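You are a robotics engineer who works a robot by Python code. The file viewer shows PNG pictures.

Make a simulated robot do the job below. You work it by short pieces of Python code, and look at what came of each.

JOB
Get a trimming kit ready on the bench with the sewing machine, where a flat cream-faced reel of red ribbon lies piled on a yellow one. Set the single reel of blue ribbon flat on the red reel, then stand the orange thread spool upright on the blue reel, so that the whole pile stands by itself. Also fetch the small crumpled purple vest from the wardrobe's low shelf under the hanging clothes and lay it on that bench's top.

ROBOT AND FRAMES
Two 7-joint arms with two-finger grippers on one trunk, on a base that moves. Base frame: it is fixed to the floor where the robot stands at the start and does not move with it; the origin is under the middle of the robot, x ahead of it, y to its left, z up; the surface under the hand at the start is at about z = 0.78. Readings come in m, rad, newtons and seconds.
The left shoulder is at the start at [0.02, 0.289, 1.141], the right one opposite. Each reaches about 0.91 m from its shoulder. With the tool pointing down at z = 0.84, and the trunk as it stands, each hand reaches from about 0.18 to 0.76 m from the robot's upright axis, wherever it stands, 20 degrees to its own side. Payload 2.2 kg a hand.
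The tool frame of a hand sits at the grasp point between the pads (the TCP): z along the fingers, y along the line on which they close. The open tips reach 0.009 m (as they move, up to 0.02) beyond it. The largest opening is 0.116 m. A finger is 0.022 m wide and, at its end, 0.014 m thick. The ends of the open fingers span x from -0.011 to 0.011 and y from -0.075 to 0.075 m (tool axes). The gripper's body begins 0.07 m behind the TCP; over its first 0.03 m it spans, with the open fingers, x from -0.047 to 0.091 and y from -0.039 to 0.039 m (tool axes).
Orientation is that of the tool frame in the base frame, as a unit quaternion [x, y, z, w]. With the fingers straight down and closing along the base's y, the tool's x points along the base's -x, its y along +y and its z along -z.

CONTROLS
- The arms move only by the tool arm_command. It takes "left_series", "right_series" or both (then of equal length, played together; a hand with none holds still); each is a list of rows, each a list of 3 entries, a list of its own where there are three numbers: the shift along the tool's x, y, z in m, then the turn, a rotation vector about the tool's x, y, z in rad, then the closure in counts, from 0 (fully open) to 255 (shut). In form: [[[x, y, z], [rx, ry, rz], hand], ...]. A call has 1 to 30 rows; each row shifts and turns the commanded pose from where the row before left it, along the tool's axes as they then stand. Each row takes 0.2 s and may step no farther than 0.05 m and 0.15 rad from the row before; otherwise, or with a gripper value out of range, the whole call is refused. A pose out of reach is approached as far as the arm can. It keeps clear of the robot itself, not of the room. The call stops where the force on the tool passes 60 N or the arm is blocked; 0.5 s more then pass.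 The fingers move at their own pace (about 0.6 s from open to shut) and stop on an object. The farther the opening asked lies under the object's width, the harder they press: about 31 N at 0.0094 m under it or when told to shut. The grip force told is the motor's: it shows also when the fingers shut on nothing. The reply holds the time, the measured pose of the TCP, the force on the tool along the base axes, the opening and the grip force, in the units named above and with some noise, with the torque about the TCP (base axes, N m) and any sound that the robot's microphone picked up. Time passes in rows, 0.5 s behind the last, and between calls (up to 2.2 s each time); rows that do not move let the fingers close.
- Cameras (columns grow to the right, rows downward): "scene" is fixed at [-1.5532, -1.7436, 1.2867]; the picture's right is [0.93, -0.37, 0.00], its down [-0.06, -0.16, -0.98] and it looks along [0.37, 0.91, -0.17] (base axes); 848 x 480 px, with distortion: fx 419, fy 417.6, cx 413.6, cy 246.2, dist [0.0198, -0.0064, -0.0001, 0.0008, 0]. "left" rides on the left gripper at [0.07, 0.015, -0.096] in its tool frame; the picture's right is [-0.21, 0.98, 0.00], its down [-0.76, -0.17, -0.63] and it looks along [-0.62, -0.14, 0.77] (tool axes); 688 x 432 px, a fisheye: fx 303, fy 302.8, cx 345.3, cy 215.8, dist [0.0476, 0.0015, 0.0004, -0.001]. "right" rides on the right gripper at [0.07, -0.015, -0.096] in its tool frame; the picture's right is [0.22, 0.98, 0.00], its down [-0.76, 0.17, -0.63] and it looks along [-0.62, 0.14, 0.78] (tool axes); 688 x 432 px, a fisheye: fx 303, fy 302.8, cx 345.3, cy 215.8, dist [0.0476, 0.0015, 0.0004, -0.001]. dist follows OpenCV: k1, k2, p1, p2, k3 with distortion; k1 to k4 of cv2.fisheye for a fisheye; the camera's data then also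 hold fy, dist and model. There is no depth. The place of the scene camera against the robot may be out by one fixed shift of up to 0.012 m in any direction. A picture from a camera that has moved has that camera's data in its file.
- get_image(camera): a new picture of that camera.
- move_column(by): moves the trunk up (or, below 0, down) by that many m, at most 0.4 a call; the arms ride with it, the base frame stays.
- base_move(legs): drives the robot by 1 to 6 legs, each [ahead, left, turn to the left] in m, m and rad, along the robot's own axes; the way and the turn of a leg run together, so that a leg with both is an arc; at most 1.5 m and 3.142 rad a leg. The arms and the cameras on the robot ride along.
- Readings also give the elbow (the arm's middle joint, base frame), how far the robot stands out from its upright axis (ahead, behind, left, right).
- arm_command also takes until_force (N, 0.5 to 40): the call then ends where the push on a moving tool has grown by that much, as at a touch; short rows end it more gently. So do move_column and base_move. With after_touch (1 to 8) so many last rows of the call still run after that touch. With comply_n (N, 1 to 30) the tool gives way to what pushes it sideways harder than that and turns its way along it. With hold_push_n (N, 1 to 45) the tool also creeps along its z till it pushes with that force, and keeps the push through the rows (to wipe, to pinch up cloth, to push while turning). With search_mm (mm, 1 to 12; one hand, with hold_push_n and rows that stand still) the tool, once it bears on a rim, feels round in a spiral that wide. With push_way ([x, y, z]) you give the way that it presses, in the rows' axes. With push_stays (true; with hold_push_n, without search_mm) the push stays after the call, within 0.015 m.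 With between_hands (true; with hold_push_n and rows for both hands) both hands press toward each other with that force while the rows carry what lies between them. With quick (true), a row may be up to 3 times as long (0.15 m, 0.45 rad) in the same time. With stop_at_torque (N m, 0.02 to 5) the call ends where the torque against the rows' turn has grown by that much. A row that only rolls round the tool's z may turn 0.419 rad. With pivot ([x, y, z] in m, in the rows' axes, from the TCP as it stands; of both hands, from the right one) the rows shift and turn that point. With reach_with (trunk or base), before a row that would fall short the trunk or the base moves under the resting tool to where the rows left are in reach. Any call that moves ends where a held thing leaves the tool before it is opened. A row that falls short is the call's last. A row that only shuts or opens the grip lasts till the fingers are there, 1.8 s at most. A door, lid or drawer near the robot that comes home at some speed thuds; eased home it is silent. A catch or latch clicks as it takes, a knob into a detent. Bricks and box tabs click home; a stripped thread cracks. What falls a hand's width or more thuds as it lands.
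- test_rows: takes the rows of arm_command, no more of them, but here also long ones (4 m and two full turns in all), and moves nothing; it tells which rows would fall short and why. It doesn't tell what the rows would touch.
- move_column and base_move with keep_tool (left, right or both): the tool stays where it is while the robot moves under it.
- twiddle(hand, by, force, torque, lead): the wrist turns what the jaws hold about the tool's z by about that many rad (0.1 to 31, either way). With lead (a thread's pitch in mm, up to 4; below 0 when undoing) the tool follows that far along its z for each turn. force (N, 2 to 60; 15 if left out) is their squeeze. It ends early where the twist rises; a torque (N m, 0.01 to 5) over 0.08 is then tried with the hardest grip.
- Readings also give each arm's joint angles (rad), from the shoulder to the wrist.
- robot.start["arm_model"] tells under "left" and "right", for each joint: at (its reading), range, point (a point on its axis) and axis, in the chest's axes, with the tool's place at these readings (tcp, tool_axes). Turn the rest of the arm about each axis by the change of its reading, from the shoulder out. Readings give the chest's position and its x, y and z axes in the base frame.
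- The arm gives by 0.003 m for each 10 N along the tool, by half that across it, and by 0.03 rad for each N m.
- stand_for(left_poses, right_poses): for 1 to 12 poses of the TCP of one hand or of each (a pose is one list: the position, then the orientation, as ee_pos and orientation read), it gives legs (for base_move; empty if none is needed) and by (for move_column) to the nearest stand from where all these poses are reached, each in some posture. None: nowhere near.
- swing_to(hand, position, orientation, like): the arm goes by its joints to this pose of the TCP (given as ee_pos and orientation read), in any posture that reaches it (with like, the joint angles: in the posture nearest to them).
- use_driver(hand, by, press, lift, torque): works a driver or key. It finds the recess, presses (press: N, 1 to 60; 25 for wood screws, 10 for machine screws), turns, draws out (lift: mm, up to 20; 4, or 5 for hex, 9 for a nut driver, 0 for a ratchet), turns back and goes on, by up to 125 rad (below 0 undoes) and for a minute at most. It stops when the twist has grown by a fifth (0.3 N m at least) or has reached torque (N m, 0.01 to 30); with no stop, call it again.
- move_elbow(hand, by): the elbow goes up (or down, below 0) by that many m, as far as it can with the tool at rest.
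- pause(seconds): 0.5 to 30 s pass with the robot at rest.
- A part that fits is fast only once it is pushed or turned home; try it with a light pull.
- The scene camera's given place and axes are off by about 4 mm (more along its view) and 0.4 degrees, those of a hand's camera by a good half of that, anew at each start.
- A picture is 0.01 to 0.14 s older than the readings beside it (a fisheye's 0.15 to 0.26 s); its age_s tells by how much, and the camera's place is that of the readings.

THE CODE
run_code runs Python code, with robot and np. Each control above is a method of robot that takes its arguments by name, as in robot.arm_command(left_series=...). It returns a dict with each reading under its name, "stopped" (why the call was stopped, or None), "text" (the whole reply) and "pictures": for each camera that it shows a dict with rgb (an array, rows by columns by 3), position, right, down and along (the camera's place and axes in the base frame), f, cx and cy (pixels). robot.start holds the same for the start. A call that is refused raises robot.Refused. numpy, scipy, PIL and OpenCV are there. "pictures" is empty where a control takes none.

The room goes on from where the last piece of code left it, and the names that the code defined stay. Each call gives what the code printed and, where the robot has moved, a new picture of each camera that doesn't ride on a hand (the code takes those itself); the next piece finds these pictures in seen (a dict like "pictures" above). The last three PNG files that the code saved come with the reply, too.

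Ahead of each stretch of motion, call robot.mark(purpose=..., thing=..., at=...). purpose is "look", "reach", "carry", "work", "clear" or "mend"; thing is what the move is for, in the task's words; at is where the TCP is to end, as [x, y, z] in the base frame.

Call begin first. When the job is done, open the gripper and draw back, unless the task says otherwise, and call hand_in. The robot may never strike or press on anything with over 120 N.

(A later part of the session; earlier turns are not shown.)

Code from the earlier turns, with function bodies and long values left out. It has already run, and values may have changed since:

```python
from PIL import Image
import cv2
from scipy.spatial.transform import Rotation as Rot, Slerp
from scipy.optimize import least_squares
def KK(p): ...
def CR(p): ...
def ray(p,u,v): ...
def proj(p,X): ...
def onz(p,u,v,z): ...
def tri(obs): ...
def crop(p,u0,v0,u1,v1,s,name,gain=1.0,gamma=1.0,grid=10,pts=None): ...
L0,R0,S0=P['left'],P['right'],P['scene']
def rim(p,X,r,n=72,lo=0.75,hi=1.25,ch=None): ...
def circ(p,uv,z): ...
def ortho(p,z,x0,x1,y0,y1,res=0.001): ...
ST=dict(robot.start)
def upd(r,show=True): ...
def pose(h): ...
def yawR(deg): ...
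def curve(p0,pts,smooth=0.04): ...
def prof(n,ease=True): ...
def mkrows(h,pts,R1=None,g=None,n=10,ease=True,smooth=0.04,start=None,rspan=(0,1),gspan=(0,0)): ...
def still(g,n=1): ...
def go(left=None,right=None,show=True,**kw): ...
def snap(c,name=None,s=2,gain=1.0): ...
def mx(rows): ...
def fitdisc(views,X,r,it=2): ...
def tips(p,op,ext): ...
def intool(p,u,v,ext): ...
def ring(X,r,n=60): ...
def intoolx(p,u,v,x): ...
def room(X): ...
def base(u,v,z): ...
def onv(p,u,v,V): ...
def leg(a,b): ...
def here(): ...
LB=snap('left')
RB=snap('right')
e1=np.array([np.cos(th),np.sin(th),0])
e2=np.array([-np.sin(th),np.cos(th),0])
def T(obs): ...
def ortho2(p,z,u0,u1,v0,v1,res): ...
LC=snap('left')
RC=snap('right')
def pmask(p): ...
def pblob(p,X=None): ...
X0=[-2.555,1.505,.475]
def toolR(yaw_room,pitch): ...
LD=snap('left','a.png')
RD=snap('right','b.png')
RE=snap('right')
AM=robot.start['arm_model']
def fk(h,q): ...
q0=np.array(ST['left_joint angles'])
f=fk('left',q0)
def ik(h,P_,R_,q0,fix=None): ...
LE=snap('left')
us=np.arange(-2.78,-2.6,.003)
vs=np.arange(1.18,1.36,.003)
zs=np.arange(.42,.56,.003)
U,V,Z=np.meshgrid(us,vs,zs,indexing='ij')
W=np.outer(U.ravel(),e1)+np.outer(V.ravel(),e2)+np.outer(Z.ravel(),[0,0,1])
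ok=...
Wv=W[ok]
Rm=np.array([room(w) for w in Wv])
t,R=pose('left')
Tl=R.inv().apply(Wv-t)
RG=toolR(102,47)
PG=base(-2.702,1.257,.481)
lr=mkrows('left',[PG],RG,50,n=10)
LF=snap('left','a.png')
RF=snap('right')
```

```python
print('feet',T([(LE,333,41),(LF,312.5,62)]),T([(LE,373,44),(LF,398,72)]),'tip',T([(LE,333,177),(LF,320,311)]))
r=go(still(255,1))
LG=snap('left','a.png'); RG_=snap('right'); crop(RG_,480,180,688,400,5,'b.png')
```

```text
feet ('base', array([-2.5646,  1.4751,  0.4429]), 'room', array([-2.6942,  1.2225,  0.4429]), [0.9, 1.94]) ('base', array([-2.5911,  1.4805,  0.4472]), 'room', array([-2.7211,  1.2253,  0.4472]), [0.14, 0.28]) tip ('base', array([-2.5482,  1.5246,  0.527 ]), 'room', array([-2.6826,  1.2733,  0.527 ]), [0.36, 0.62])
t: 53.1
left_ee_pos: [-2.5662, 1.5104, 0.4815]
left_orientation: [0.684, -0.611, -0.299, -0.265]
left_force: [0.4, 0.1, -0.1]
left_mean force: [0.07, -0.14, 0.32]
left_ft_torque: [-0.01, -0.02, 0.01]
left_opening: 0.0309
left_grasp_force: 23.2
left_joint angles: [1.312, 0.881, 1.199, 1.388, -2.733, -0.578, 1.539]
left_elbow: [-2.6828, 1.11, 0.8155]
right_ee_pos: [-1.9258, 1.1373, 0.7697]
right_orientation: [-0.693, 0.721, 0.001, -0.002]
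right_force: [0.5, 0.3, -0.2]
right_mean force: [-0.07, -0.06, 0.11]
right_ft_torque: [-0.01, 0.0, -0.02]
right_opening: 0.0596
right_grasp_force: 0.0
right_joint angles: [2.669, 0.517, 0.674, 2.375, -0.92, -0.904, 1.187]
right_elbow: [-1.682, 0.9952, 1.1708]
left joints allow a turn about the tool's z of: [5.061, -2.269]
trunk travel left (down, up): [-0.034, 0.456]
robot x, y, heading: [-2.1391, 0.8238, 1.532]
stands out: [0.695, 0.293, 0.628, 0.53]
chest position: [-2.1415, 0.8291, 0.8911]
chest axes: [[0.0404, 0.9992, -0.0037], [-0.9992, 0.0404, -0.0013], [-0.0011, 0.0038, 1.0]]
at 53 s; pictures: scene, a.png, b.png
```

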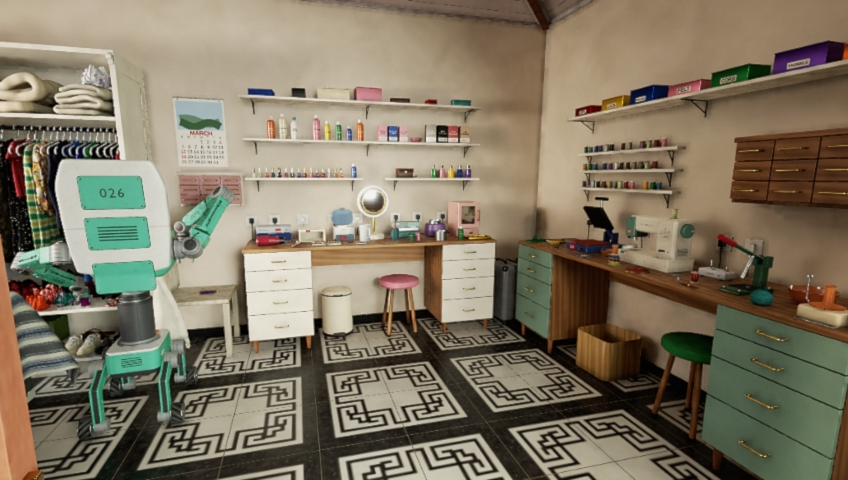

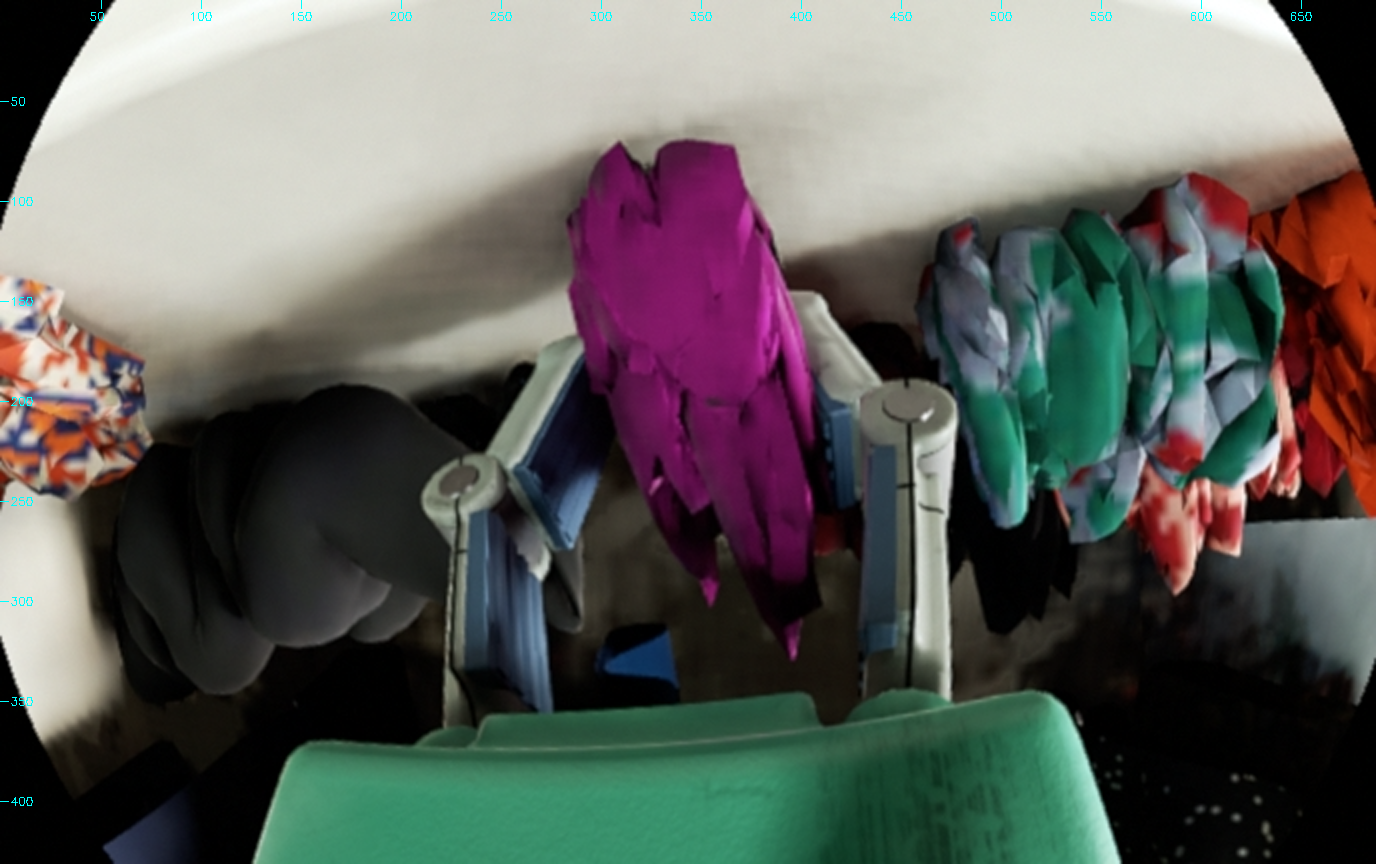

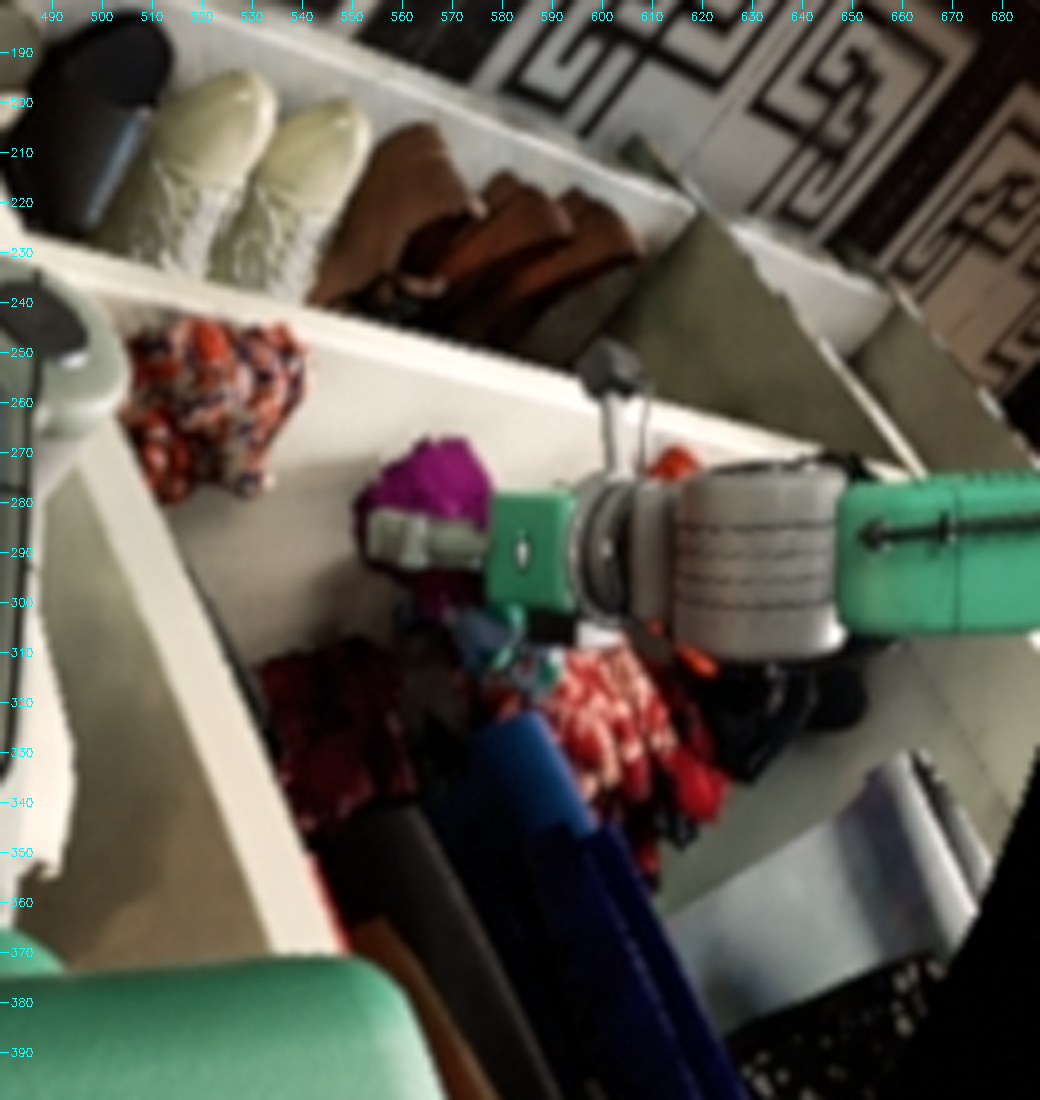

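```python
def sim(h,rows,every=2):
    q=np.array(ST[h+'_joint angles']); p,R,_=fk(h,q)
    for i,(d,w,g) in enumerate(rows):
        p=p+R.apply(d); R=R*Rot.from_rotvec(w); q,e=ik(h,p,R,q)
        if i%every==every-1 or i==len(rows)-1: print(i,q.round(2),round(e,3),'tcp',room(p).round(3),'elbow',room(fk(h,q)[2][3]).round(3))
    return q
t,R=pose('left')
for pit in (47,35):
    lr=mkrows('left',[t+base(.018,-.095,.10),base(-2.55,1.085,.66)],toolR(95,pit),255,n=14,smooth=.06,rspan=(.25,1))
    print(pit,mx(lr),robot.test_rows(left_series=lr)['text']); sim('left',lr)
```

```text
47 (np.float64(0.027789536105709146), np.float64(0.0148956611399679)) every row is in reach
1 [ 1.34  0.93  1.2   1.48 -2.74 -0.62  1.54] 0.0 tcp [-2.696  1.242  0.501] elbow [-2.786  0.836  0.825]
3 [ 1.4   1.04  1.2   1.68 -2.73 -0.72  1.52] 0.0 tcp [-2.69   1.208  0.536] elbow [-2.809  0.807  0.844]
5 [ 1.46  1.15  1.2   1.89 -2.71 -0.81  1.48] 0.0 tcp [-2.677  1.171  0.575] elbow [-2.829  0.775  0.862]
7 [ 1.51  1.2   1.21  2.06 -2.69 -0.92  1.46] 0.0 tcp [-2.645  1.139  0.607] elbow [-2.836  0.759  0.871]
9 [ 1.54  1.2   1.22  2.21 -2.68 -1.04  1.48] 0.0 tcp [-2.603  1.113  0.633] elbow [-2.836  0.762  0.877]
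11 [ 1.57  1.17  1.24  2.32 -2.66 -1.16  1.52] 0.0 tcp [-2.565  1.091  0.655] elbow [-2.831  0.772  0.882]
13 [ 1.58  1.15  1.25  2.36 -2.64 -1.2   1.53] 0.0 tcp [-2.55   1.082  0.664] elbow [-2.828  0.779  0.884]
35 (np.float64(0.027789536105709136), np.float64(0.029589532015512003)) every row is in reach
1 [ 1.34  0.93  1.2   1.48 -2.74 -0.62  1.54] 0.0 tcp [-2.696  1.242  0.501] elbow [-2.786  0.836  0.825]
3 [ 1.4   1.04  1.2   1.68 -2.73 -0.72  1.52] 0.0 tcp [-2.69   1.208  0.536] elbow [-2.809  0.807  0.844]
5 [ 1.49  1.14  1.18  1.87 -2.62 -0.81  1.42] 0.0 tcp [-2.677  1.171  0.575] elbow [-2.827  0.779  0.866]
7 [ 1.57  1.18  1.19  2.03 -2.52 -0.93  1.36] 0.0 tcp [-2.645  1.139  0.607] elbow [-2.834  0.766  0.88 ]
9 [ 1.62  1.17  1.21  2.16 -2.43 -1.05  1.35] 0.0 tcp [-2.603  1.113  0.633] elbow [-2.831  0.772  0.89 ]
11 [ 1.67  1.13  1.23  2.25 -2.34 -1.16  1.37] 0.0 tcp [-2.565  1.091  0.655] elbow [-2.825  0.784  0.899]
13 [ 1.69  1.11  1.24  2.28 -2.3  -1.2   1.39] 0.0 tcp [-2.55   1.082  0.664] elbow [-2.822  0.791  0.904]
at 53 s; pictures: scene
```

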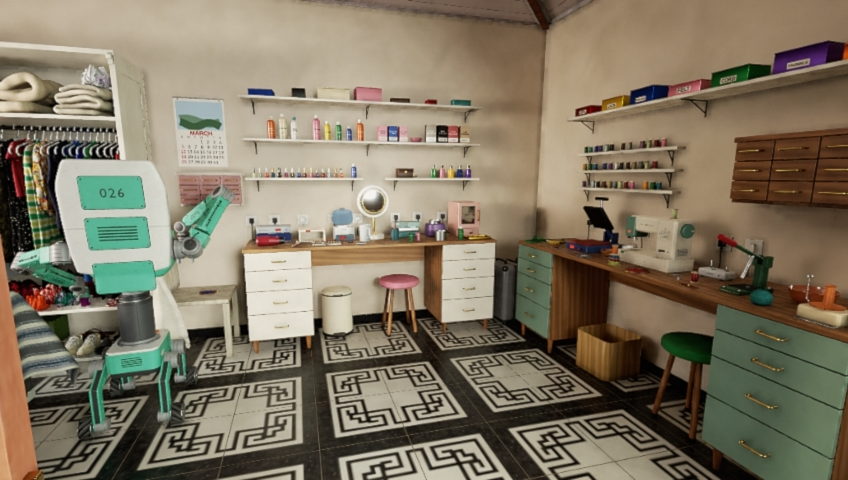

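```python
robot.mark(purpose='carry',thing='purple vest',at=[.435,.175,.825])
lr=mkrows('left',[t+base(.018,-.095,.10),base(-2.55,1.07,.65)],toolR(95,42),255,n=14,smooth=.06,rspan=(.25,1))
r=go(lr)
LH=snap('left','a.png'); RH=snap('right','b.png')
```

```text
t: 56.3
left_ee_pos: [-2.4371, 1.3082, 0.6492]
left_orientation: [-0.657, 0.663, 0.251, 0.256]
left_force: [-0.8, -0.4, 0.3]
left_ft_torque: [0.02, -0.02, 0.04]
left_opening: 0.0242
left_grasp_force: 25.1
left_joint angles: [1.602, 1.152, 1.239, 2.374, -2.543, -1.21, 1.503]
left_elbow: [-2.7431, 1.0474, 0.888]
right_ee_pos: [-1.9258, 1.1373, 0.7697]
right_orientation: [-0.693, 0.721, 0.001, -0.002]
right_force: [-0.6, 0.6, -0.7]
right_ft_torque: [0.04, 0.0, -0.01]
right_opening: 0.0596
right_grasp_force: 0.2
right_joint angles: [2.667, 0.517, 0.674, 2.374, -0.92, -0.904, 1.187]
right_elbow: [-1.6826, 0.9976, 1.1695]
left joints allow a turn about the tool's z of: [5.585, -1.571]
trunk travel left (down, up): [-0.034, 0.456]
robot x, y, heading: [-2.1391, 0.8238, 1.532]
stands out: [0.495, 0.293, 0.68, 0.53]
chest position: [-2.1414, 0.8285, 0.891]
chest axes: [[0.0403, 0.9992, -0.003], [-0.9992, 0.0403, -0.0011], [-0.001, 0.003, 1.0]]
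at 56 s; pictures: scene, a.png, b.png
```

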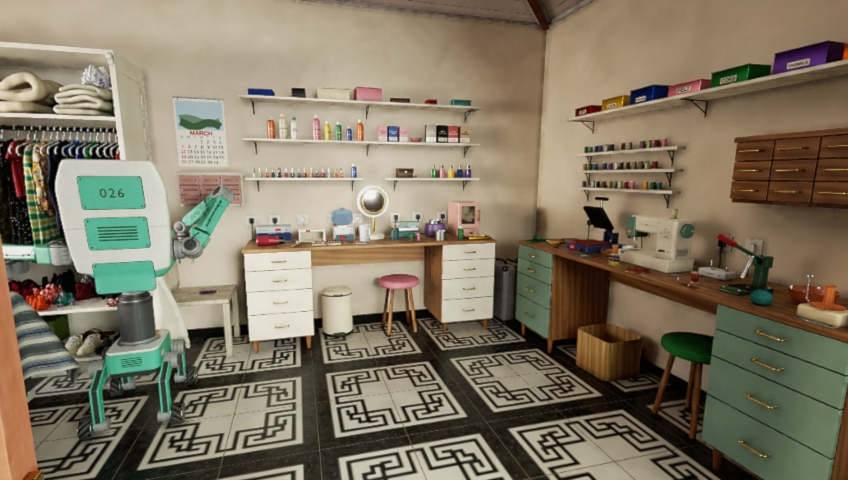

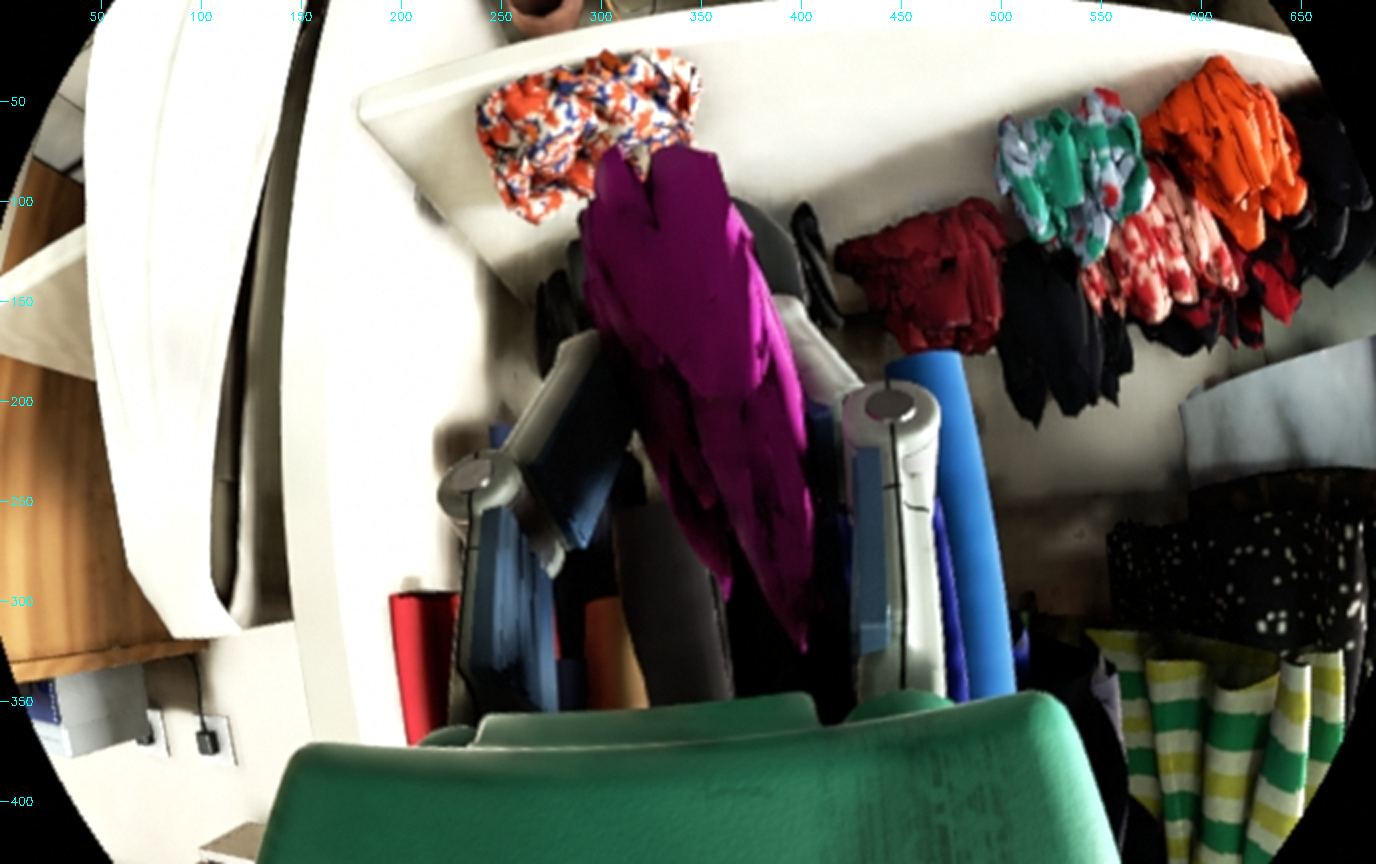

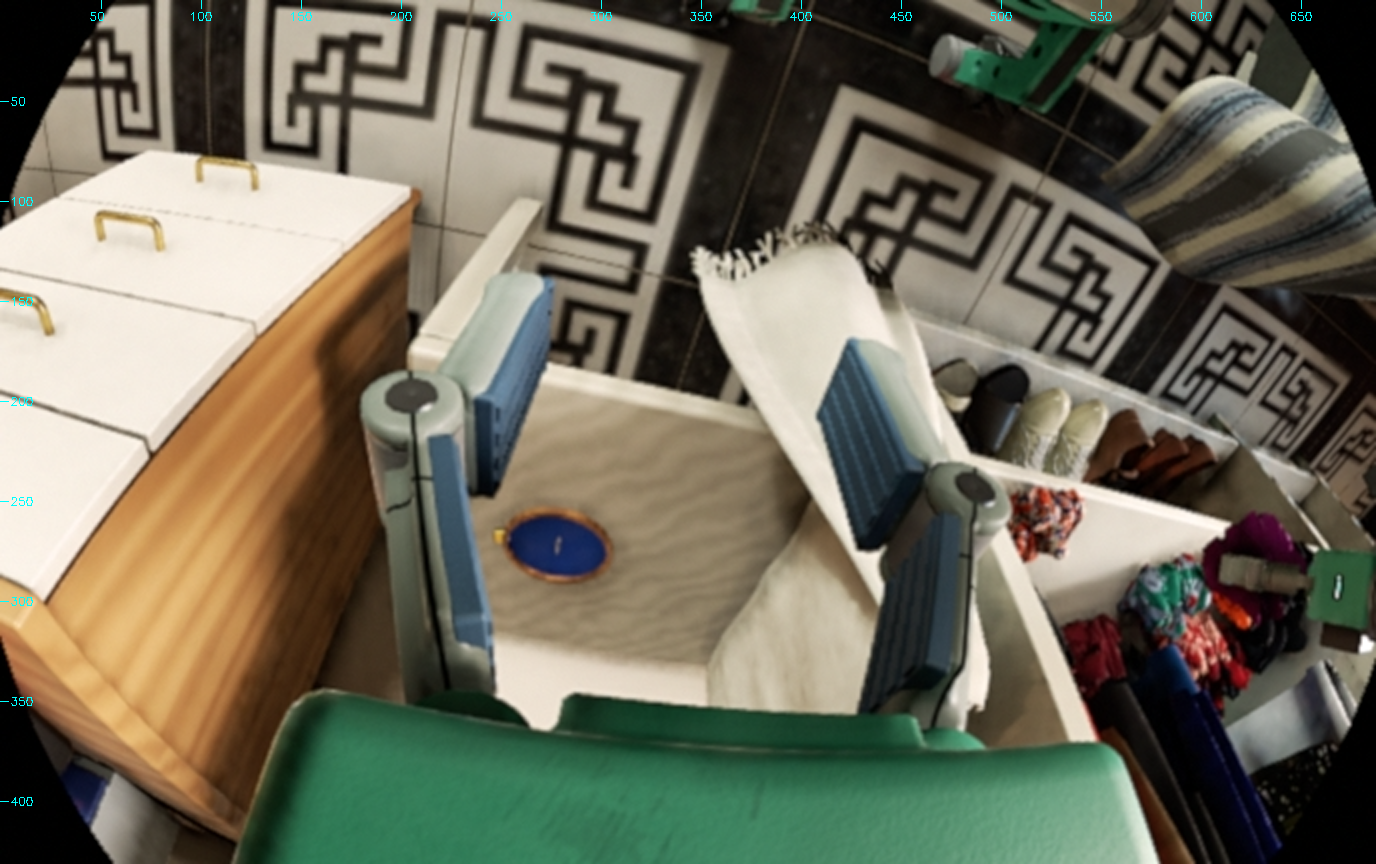

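```python
def onu(p,u,v,U): d=ray(p,u,v); return p['position']+d*(U-p['position']@e1)/(d@e1)
print('clothes front',room(onu(RC,615,370,-2.64)),room(onu(RC,640,420,-2.64)),room(onu(RC,590,370,-2.53)),room(onu(RC,580,370,-2.49)))
def sweep(a,legs):
    a=np.array(a,float); out=[]
    for l in legs:
        for _ in range(100):
            m=a[2]+l[2]/200; a=a+np.array([np.cos(m)*l[0]-np.sin(m)*l[1],np.sin(m)*l[0]+np.cos(m)*l[1],l[2]])/100; out.append(a.copy())
    return np.array(out)
def part(S,x,y): return np.array([room([s[0]+np.cos(s[2])*x-np.sin(s[2])*y,s[1]+np.sin(s[2])*x+np.cos(s[2])*y,0]) for s in S])
END=[-.11,-.147,0.]
for mid in ([-1.5,.1,.6],[-1.5,.05,.5],[-1.45,.15,.75]):
    legs=[leg(here(),mid),leg(mid,END)]; S=sweep(here(),legs); print(mid,np.round(legs,3),[np.hypot(*l[:2]).round(2) for l in legs],'min y',S[:,1].min().round(2))
    for nm,x,y in [('vest',.52,.32),('elbow',.2,.61),('LF',.275,.24),('LR',-.275,.24),('RR',-.275,-.24),('Relb',.19,-.53)]:
        p=part(S,x,y); print('  ',nm,'u',p[:,0].min().round(2),p[:,0].max().round(2),'v',p[:,1].min().round(2),p[:,1].max().round(3))
print('floor seen at bottom of scene',[onz(S0,u,479,0)[:2].round(2) for u in (50,250,450,700)])
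```

```text
clothes front [-2.64    1.2091  0.9944] [-2.64    1.2012  1.1067] [-2.53    1.1967  0.9907] [-2.49    1.1904  0.9906]
[-1.5, 0.1, 0.6] [[-0.336 -0.943 -0.932]
 [ 1.274 -0.657 -0.6  ]] [np.float64(1.0), np.float64(1.43)] min y -0.15
   vest u -2.54 0.39 v 0.21 1.117
   elbow u -2.82 0.05 v 0.47 0.821
   LF u -2.45 0.16 v 0.11 0.875
   LR u -2.43 -0.39 v -0.04 0.326
   RR u -1.95 -0.35 v -0.42 0.349
   Relb u -1.68 0.14 v -0.67 0.827
[-1.5, 0.05, 0.5] [[-0.336 -0.994 -1.032]
 [ 1.312 -0.54  -0.5  ]] [np.float64(1.05), np.float64(1.42)] min y -0.15
   vest u -2.54 0.39 v 0.21 1.118
   elbow u -2.82 0.05 v 0.47 0.832
   LF u -2.45 0.16 v 0.11 0.876
   LR u -2.42 -0.39 v -0.05 0.326
   RR u -1.95 -0.35 v -0.45 0.349
   Relb u -1.68 0.14 v -0.67 0.827
[-1.45, 0.15, 0.75] [[-0.334 -0.931 -0.782]
 [ 1.165 -0.785 -0.75 ]] [np.float64(0.99), np.float64(1.41)] min y -0.15
   vest u -2.54 0.39 v 0.21 1.116
   elbow u -2.82 0.05 v 0.47 0.805
   LF u -2.45 0.16 v 0.11 0.875
   LR u -2.42 -0.39 v -0.04 0.326
   RR u -1.95 -0.35 v -0.42 0.349
   Relb u -1.68 0.14 v -0.67 0.828
floor seen at bottom of scene [array([-2.39,  0.32]), array([-1.6 , -0.01]), array([-0.82, -0.33]), array([ 0.17, -0.71])]
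at 56 s; pictures: none, as the robot has not moved
```

```python
robot.mark(purpose='carry',thing='purple vest',at=[.43,.175,.825])
r=upd(robot.move_column(by=.29),False); print(r['stopped'],r['left_ee_pos'],r['left_opening'],r['left_force'])
assert r['stopped'] is None and r['left_opening']>.005 and r['left_ee_pos'][2]>.92
mid=[-1.45,.24,.82]; legs=[leg(here(),mid),leg(mid,END)]; S=sweep(here(),legs); print(legs,part(S,.52,.32)[:,1].max())
r=upd(robot.base_move(legs=legs))
LI=snap('left','a.png'); RI=snap('right','b.png')
```

```text
None [-2.4365, 1.3095, 0.9396] 0.0242 [-0.2, 0.5, -0.3]
[[-0.2797204793706584, -0.8790834713506278, -0.7120000000000001], [1.105390182944673, -0.9144681274623795, -0.82]] 1.1160547943700103
t: 71.8
left_ee_pos: [0.3441, 0.1276, 0.9398]
left_orientation: [-0.004, 0.933, 0.001, 0.359]
left_force: [0.4, -0.7, -0.7]
left_ft_torque: [-0.01, 0.02, -0.01]
left_opening: 0.0231
left_grasp_force: 28.4
left_joint angles: [1.602, 1.152, 1.239, 2.374, -2.539, -1.213, 1.503]
left_elbow: [0.0742, 0.4331, 1.1781]
right_ee_pos: [0.1793, -0.386, 1.0595]
right_orientation: [0.012, 1.0, 0.003, -0.001]
right_force: [0.7, -0.5, -0.3]
right_ft_torque: [0.02, 0.01, -0.01]
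right_opening: 0.0596
right_grasp_force: 0.1
right_joint angles: [2.672, 0.515, 0.672, 2.375, -0.915, -0.902, 1.185]
right_elbow: [0.0459, -0.6301, 1.4619]
trunk travel left (down, up): [-0.324, 0.166]
robot x, y, heading: [-0.1332, -0.1766, -0.03]
stands out: [0.496, 0.308, 0.679, 0.532]
chest position: [-0.1321, -0.1767, 1.18]
chest axes: [[0.9997, -0.024, -0.0036], [0.024, 0.9997, 0.0007], [0.0036, -0.0008, 1.0]]
cut short: leg 2
at 72 s; pictures: scene, a.png, b.png
```

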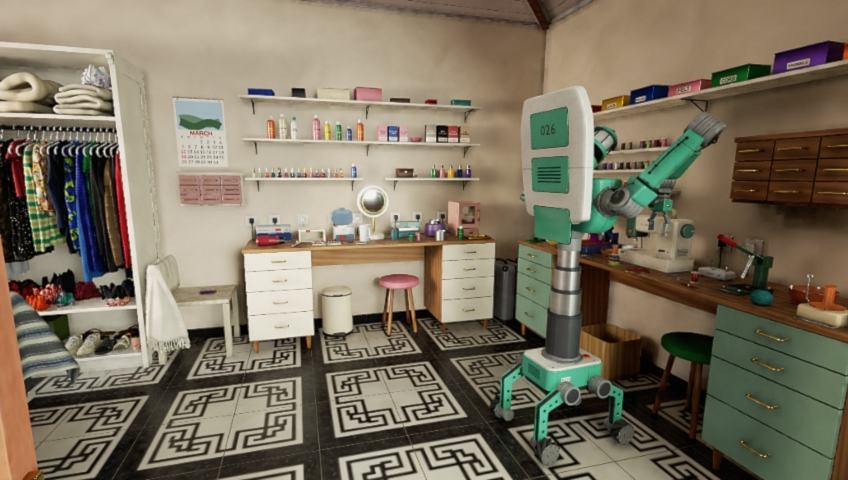

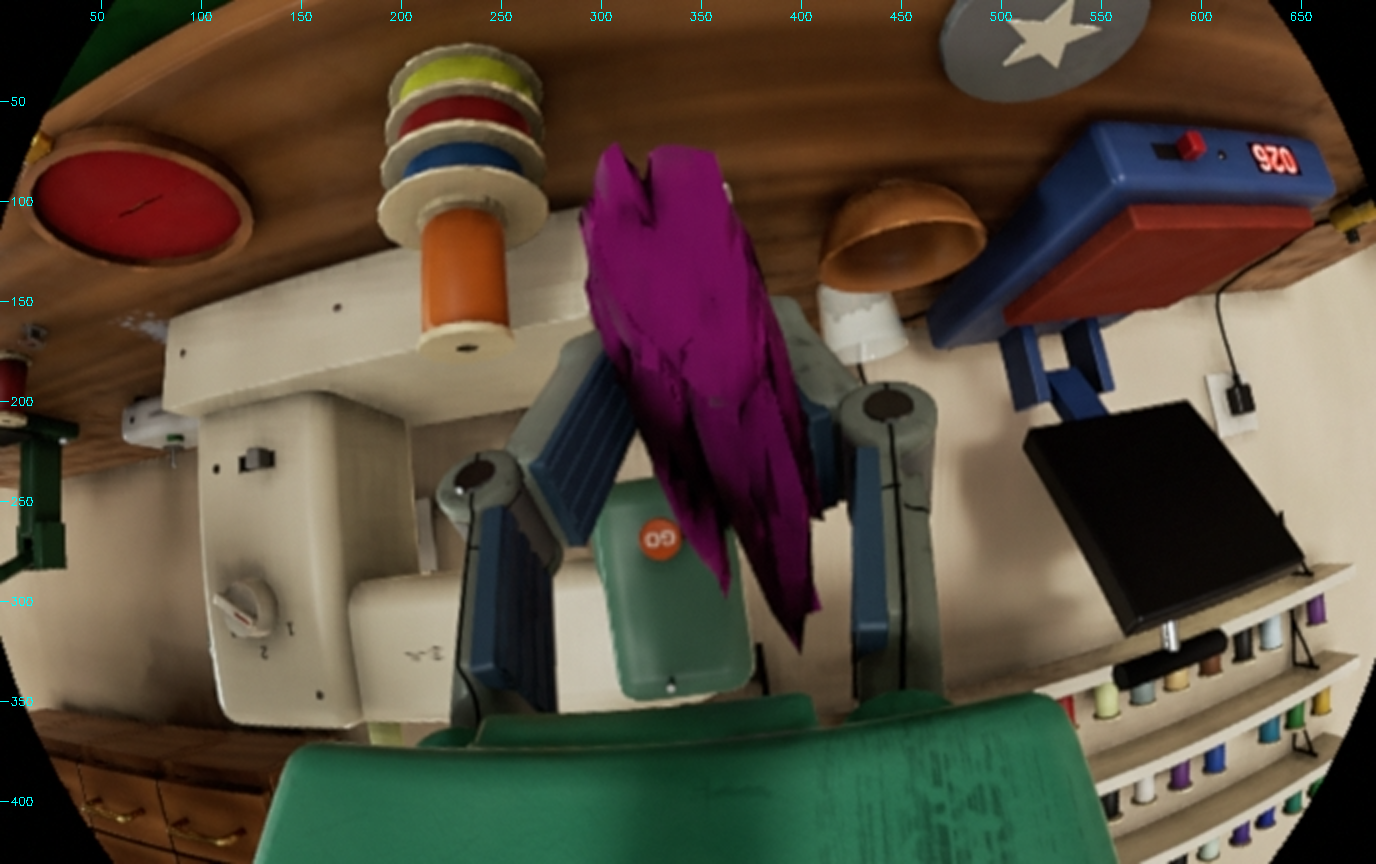

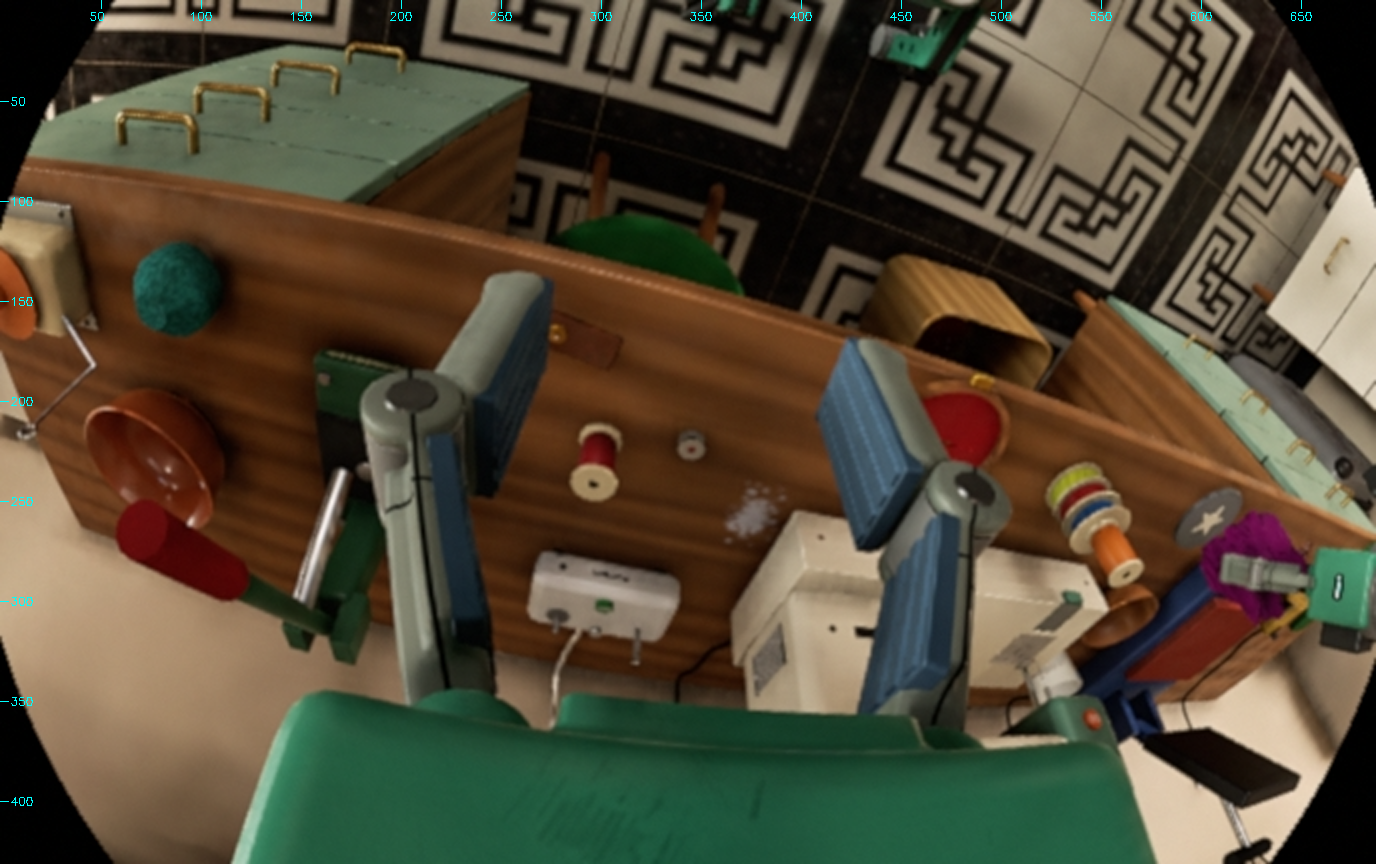

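```python
X,e=tri([(LI,233,174),(RI,563,286)]); print('spool top',X,e,'coaster edge',onz(LI,470,22,.786))
assert np.linalg.norm(X-[.404,.05,.895])<.015
t,R=pose('left'); RP=toolR(5.5,46); PV=np.array([.445,.188,.823])
lr=mkrows('left',[[.44,.188,.92],PV+[0,0,.012]],RP,255,n=10,smooth=.05)
print(mx(lr),robot.test_rows(left_series=lr)['text']); q=sim('left',lr,5)
assert fk('left',q)[2][3][2]>1.0
robot.mark(purpose='carry',thing='purple vest',at=PV.tolist())
r=go(lr,show=False); print(r['stopped'],r['left_ee_pos'],r['left_force'])
assert r['stopped'] is None
r=go(mkrows('left',[PV-[0,0,.004]],RP,255,n=6,ease=False),until_force=2.0)
LJ=snap('left','a.png'); RJ=snap('right'); crop(RJ,500,200,688,340,6,'b.png')
```

```text
spool top [0.4039 0.0484 0.8943] [1.12, 0.43] coaster edge [0.4283 0.2465 0.786 ]
(np.float64(0.023784656563339522), np.float64(0.00873802476643238)) every row is in reach
4 [ 1.58  1.15  1.23  2.11 -2.53 -0.98  1.37] 0.0 tcp [0.398 0.214 0.924] elbow [0.032 0.432 1.174]
9 [ 1.4   1.07  1.21  1.92 -2.77 -0.83  1.5 ] 0.0 tcp [0.421 0.228 0.839] elbow [0.053 0.419 1.137]
None [0.4438, 0.1905, 0.8349] [-0.7, 1.3, -0.7]
t: 76.0
left_ee_pos: [0.4467, 0.1877, 0.8232]
left_orientation: [-0.002, 0.92, -0.001, 0.391]
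left_force: [0.3, -0.3, 1.0]
left_ft_torque: [-0.02, 0.0, 0.02]
left_opening: 0.0231
left_grasp_force: 28.7
left_joint angles: [1.37, 1.052, 1.208, 1.894, -2.805, -0.813, 1.534]
left_elbow: [0.097, 0.4138, 1.1285]
right_ee_pos: [0.1789, -0.3831, 1.0596]
right_orientation: [0.01, 1.0, 0.003, -0.001]
right_force: [0.5, 0.5, 0.5]
right_ft_torque: [-0.02, -0.01, 0.0]
right_opening: 0.0596
right_grasp_force: 0.0
right_joint angles: [2.67, 0.515, 0.67, 2.377, -0.918, -0.899, 1.185]
right_elbow: [0.0448, -0.6286, 1.4607]
left joints allow a turn about the tool's z of: [4.712, -2.094]
trunk travel left (down, up): [-0.325, 0.165]
robot x, y, heading: [-0.1335, -0.1763, -0.03]
stands out: [0.597, 0.307, 0.67, 0.529]
chest position: [-0.1329, -0.1732, 1.1804]
chest axes: [[0.9997, -0.0237, -0.0032], [0.0237, 0.9997, -0.0012], [0.0032, 0.0011, 1.0]]
stopped in row 6 (left hand): the force on the tool changed by as much as was asked; the commanded pose now lies on the row's line, as far along as the tool got
at 76 s; pictures: scene, a.png, b.png
```

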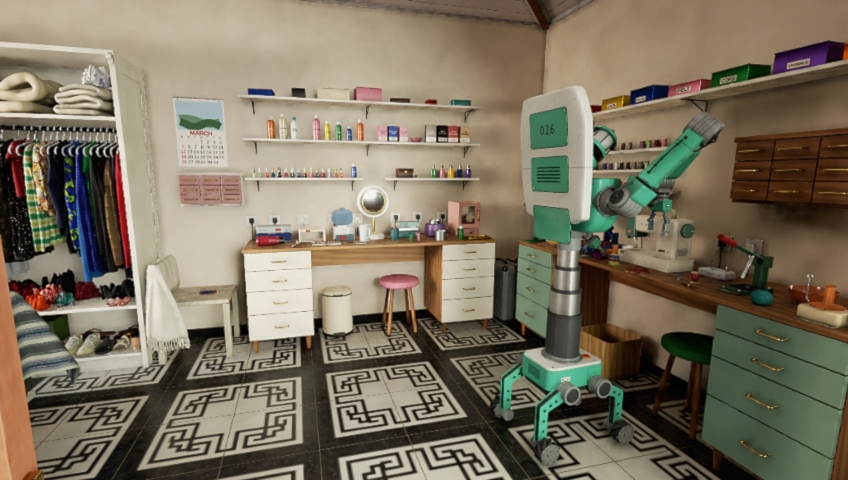

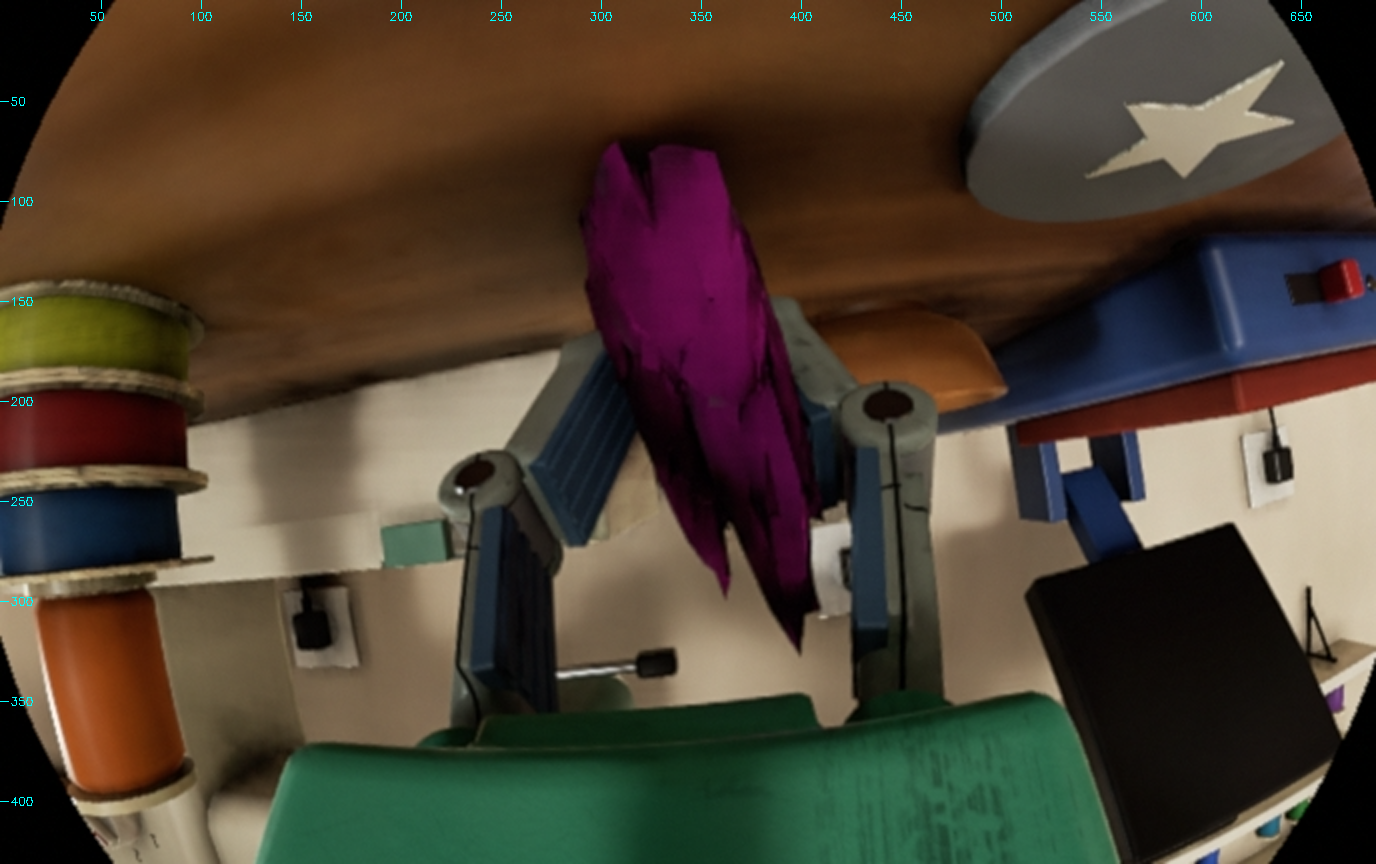

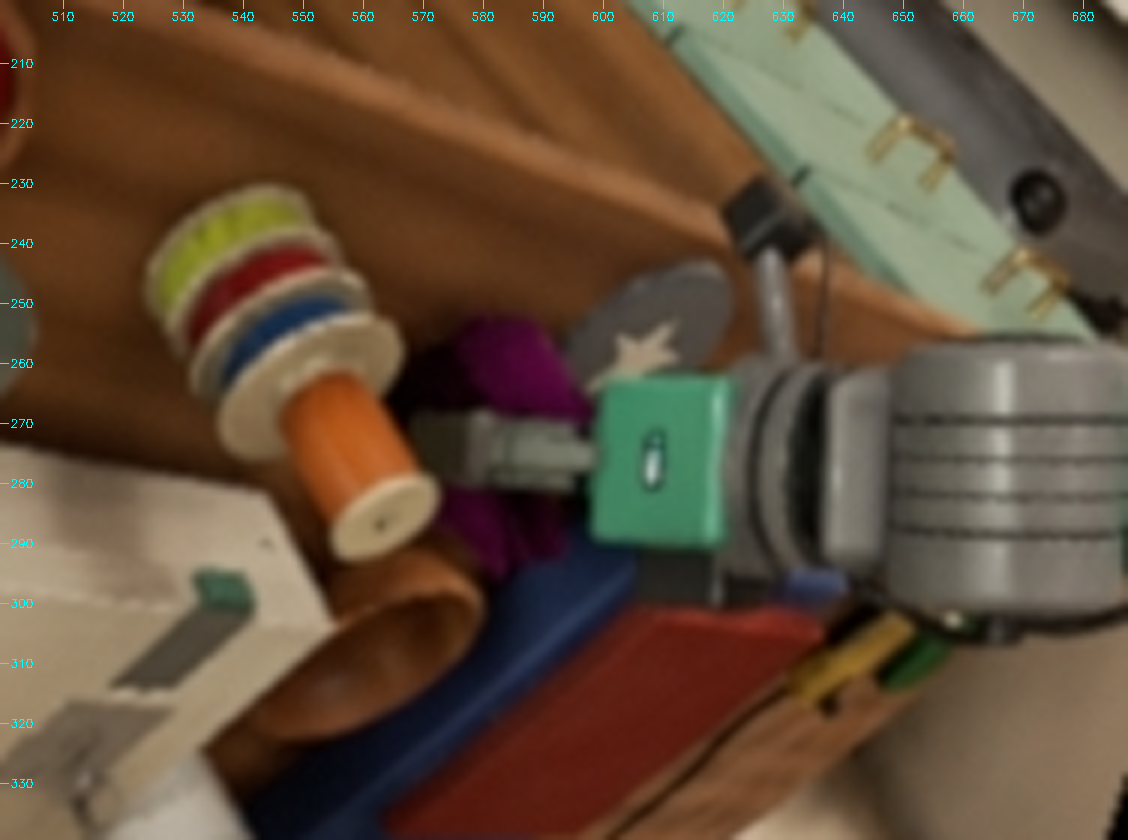

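```python
robot.mark(purpose='clear',thing='purple vest',at=[.33,.19,.96])
r=go([[[0,0,0],[0,0,0],g] for g in (185,145,105,65,30)],show=False); print(r['stopped'],r['left_opening'],r['left_force'])
LK=snap('left','a.png')
```

```text
None 0.1002 [-0.3, -1.0, 0.4]
at 78 s; pictures: scene, a.png
```

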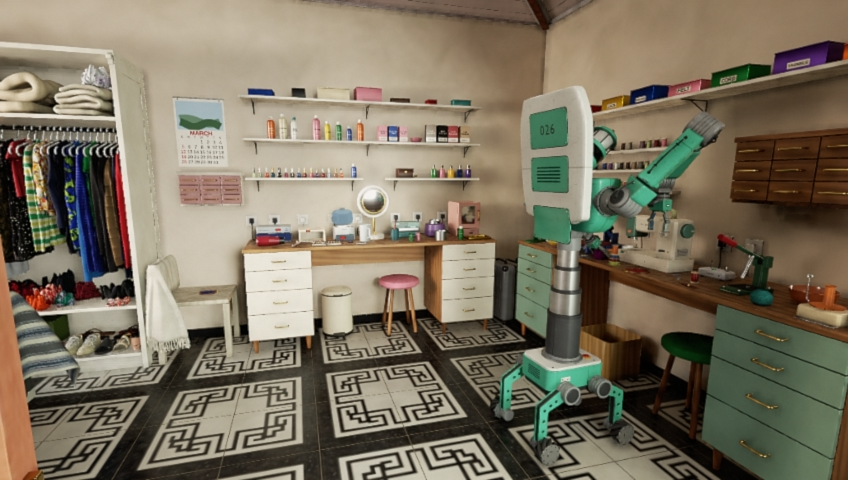

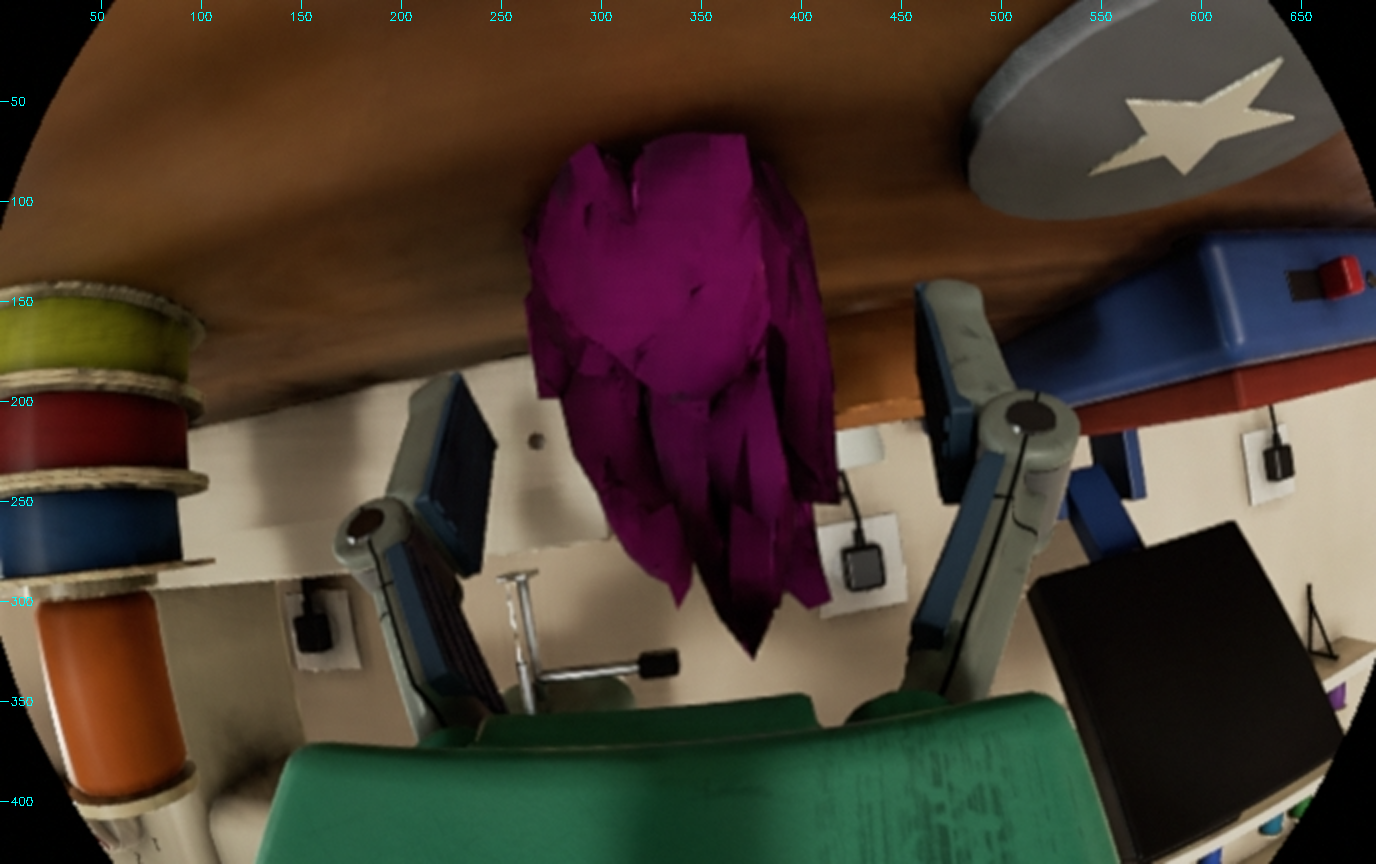

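```python
t,R=pose('left')
lr=mkrows('left',[t-R.apply([0,0,.1]),[.32,.20,.99]],toolR(5.5,28),30,n=10,smooth=.06,rspan=(.3,1))
tr=robot.test_rows(left_series=lr)['text']; print(mx(lr),tr)
assert 'every row' in tr
robot.mark(purpose='clear',thing='purple vest',at=[.32,.20,.99])
r=go(lr)
LL=snap('left','a.png'); RL=snap('right','b.png'); SF=snap('scene')
print('spool',onz(LL,*proj(LL,[.404,.049,.895])[0],.895),'vest',tri([(p,*pblob(p,[.445,.188,.82])[1]) for p in (LL,RL)]))
Image.fromarray(np.vstack([np.hstack([crop(s,0,230,200,380,4,None,grid=0),crop(s,560,190,760,340,4,None,gain=1.4,grid=0)]) for s in (S0,SF)])).save('c.png')
```

```text
(np.float64(0.026886998653742472), np.float64(0.05675860024959912)) every row is in reach
t: 80.6
left_ee_pos: [0.3178, 0.2013, 0.9886]
left_orientation: [0.003, 0.97, 0.0, 0.244]
left_force: [-0.6, 0.4, 0.3]
left_ft_torque: [0.02, -0.01, 0.0]
left_opening: 0.1002
left_grasp_force: 0.1
left_joint angles: [1.826, 1.356, 1.267, 2.323, -2.0, -1.234, 1.066]
left_elbow: [0.0051, 0.4599, 1.1999]
right_ee_pos: [0.1792, -0.3831, 1.0595]
right_orientation: [0.01, 1.0, 0.003, -0.001]
right_force: [-0.7, -0.3, -0.3]
right_ft_torque: [-0.03, 0.02, 0.02]
right_opening: 0.0596
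right_grasp_force: 0.0
right_joint angles: [2.67, 0.515, 0.67, 2.375, -0.918, -0.899, 1.185]
right_elbow: [0.0396, -0.629, 1.4595]
left joints allow a turn about the tool's z of: [4.014, -1.92]
trunk travel left (down, up): [-0.325, 0.165]
robot x, y, heading: [-0.1335, -0.1763, -0.03]
stands out: [0.462, 0.307, 0.712, 0.529]
chest position: [-0.1332, -0.173, 1.1804]
chest axes: [[0.9997, -0.0237, -0.0029], [0.0237, 0.9997, -0.0014], [0.003, 0.0013, 1.0]]
spool [0.404 0.049 0.895] vest (array([0.4103, 0.1886, 0.8295]), [1.01, 0.45])
at 81 s; pictures: scene, a.png, b.png, c.png
```

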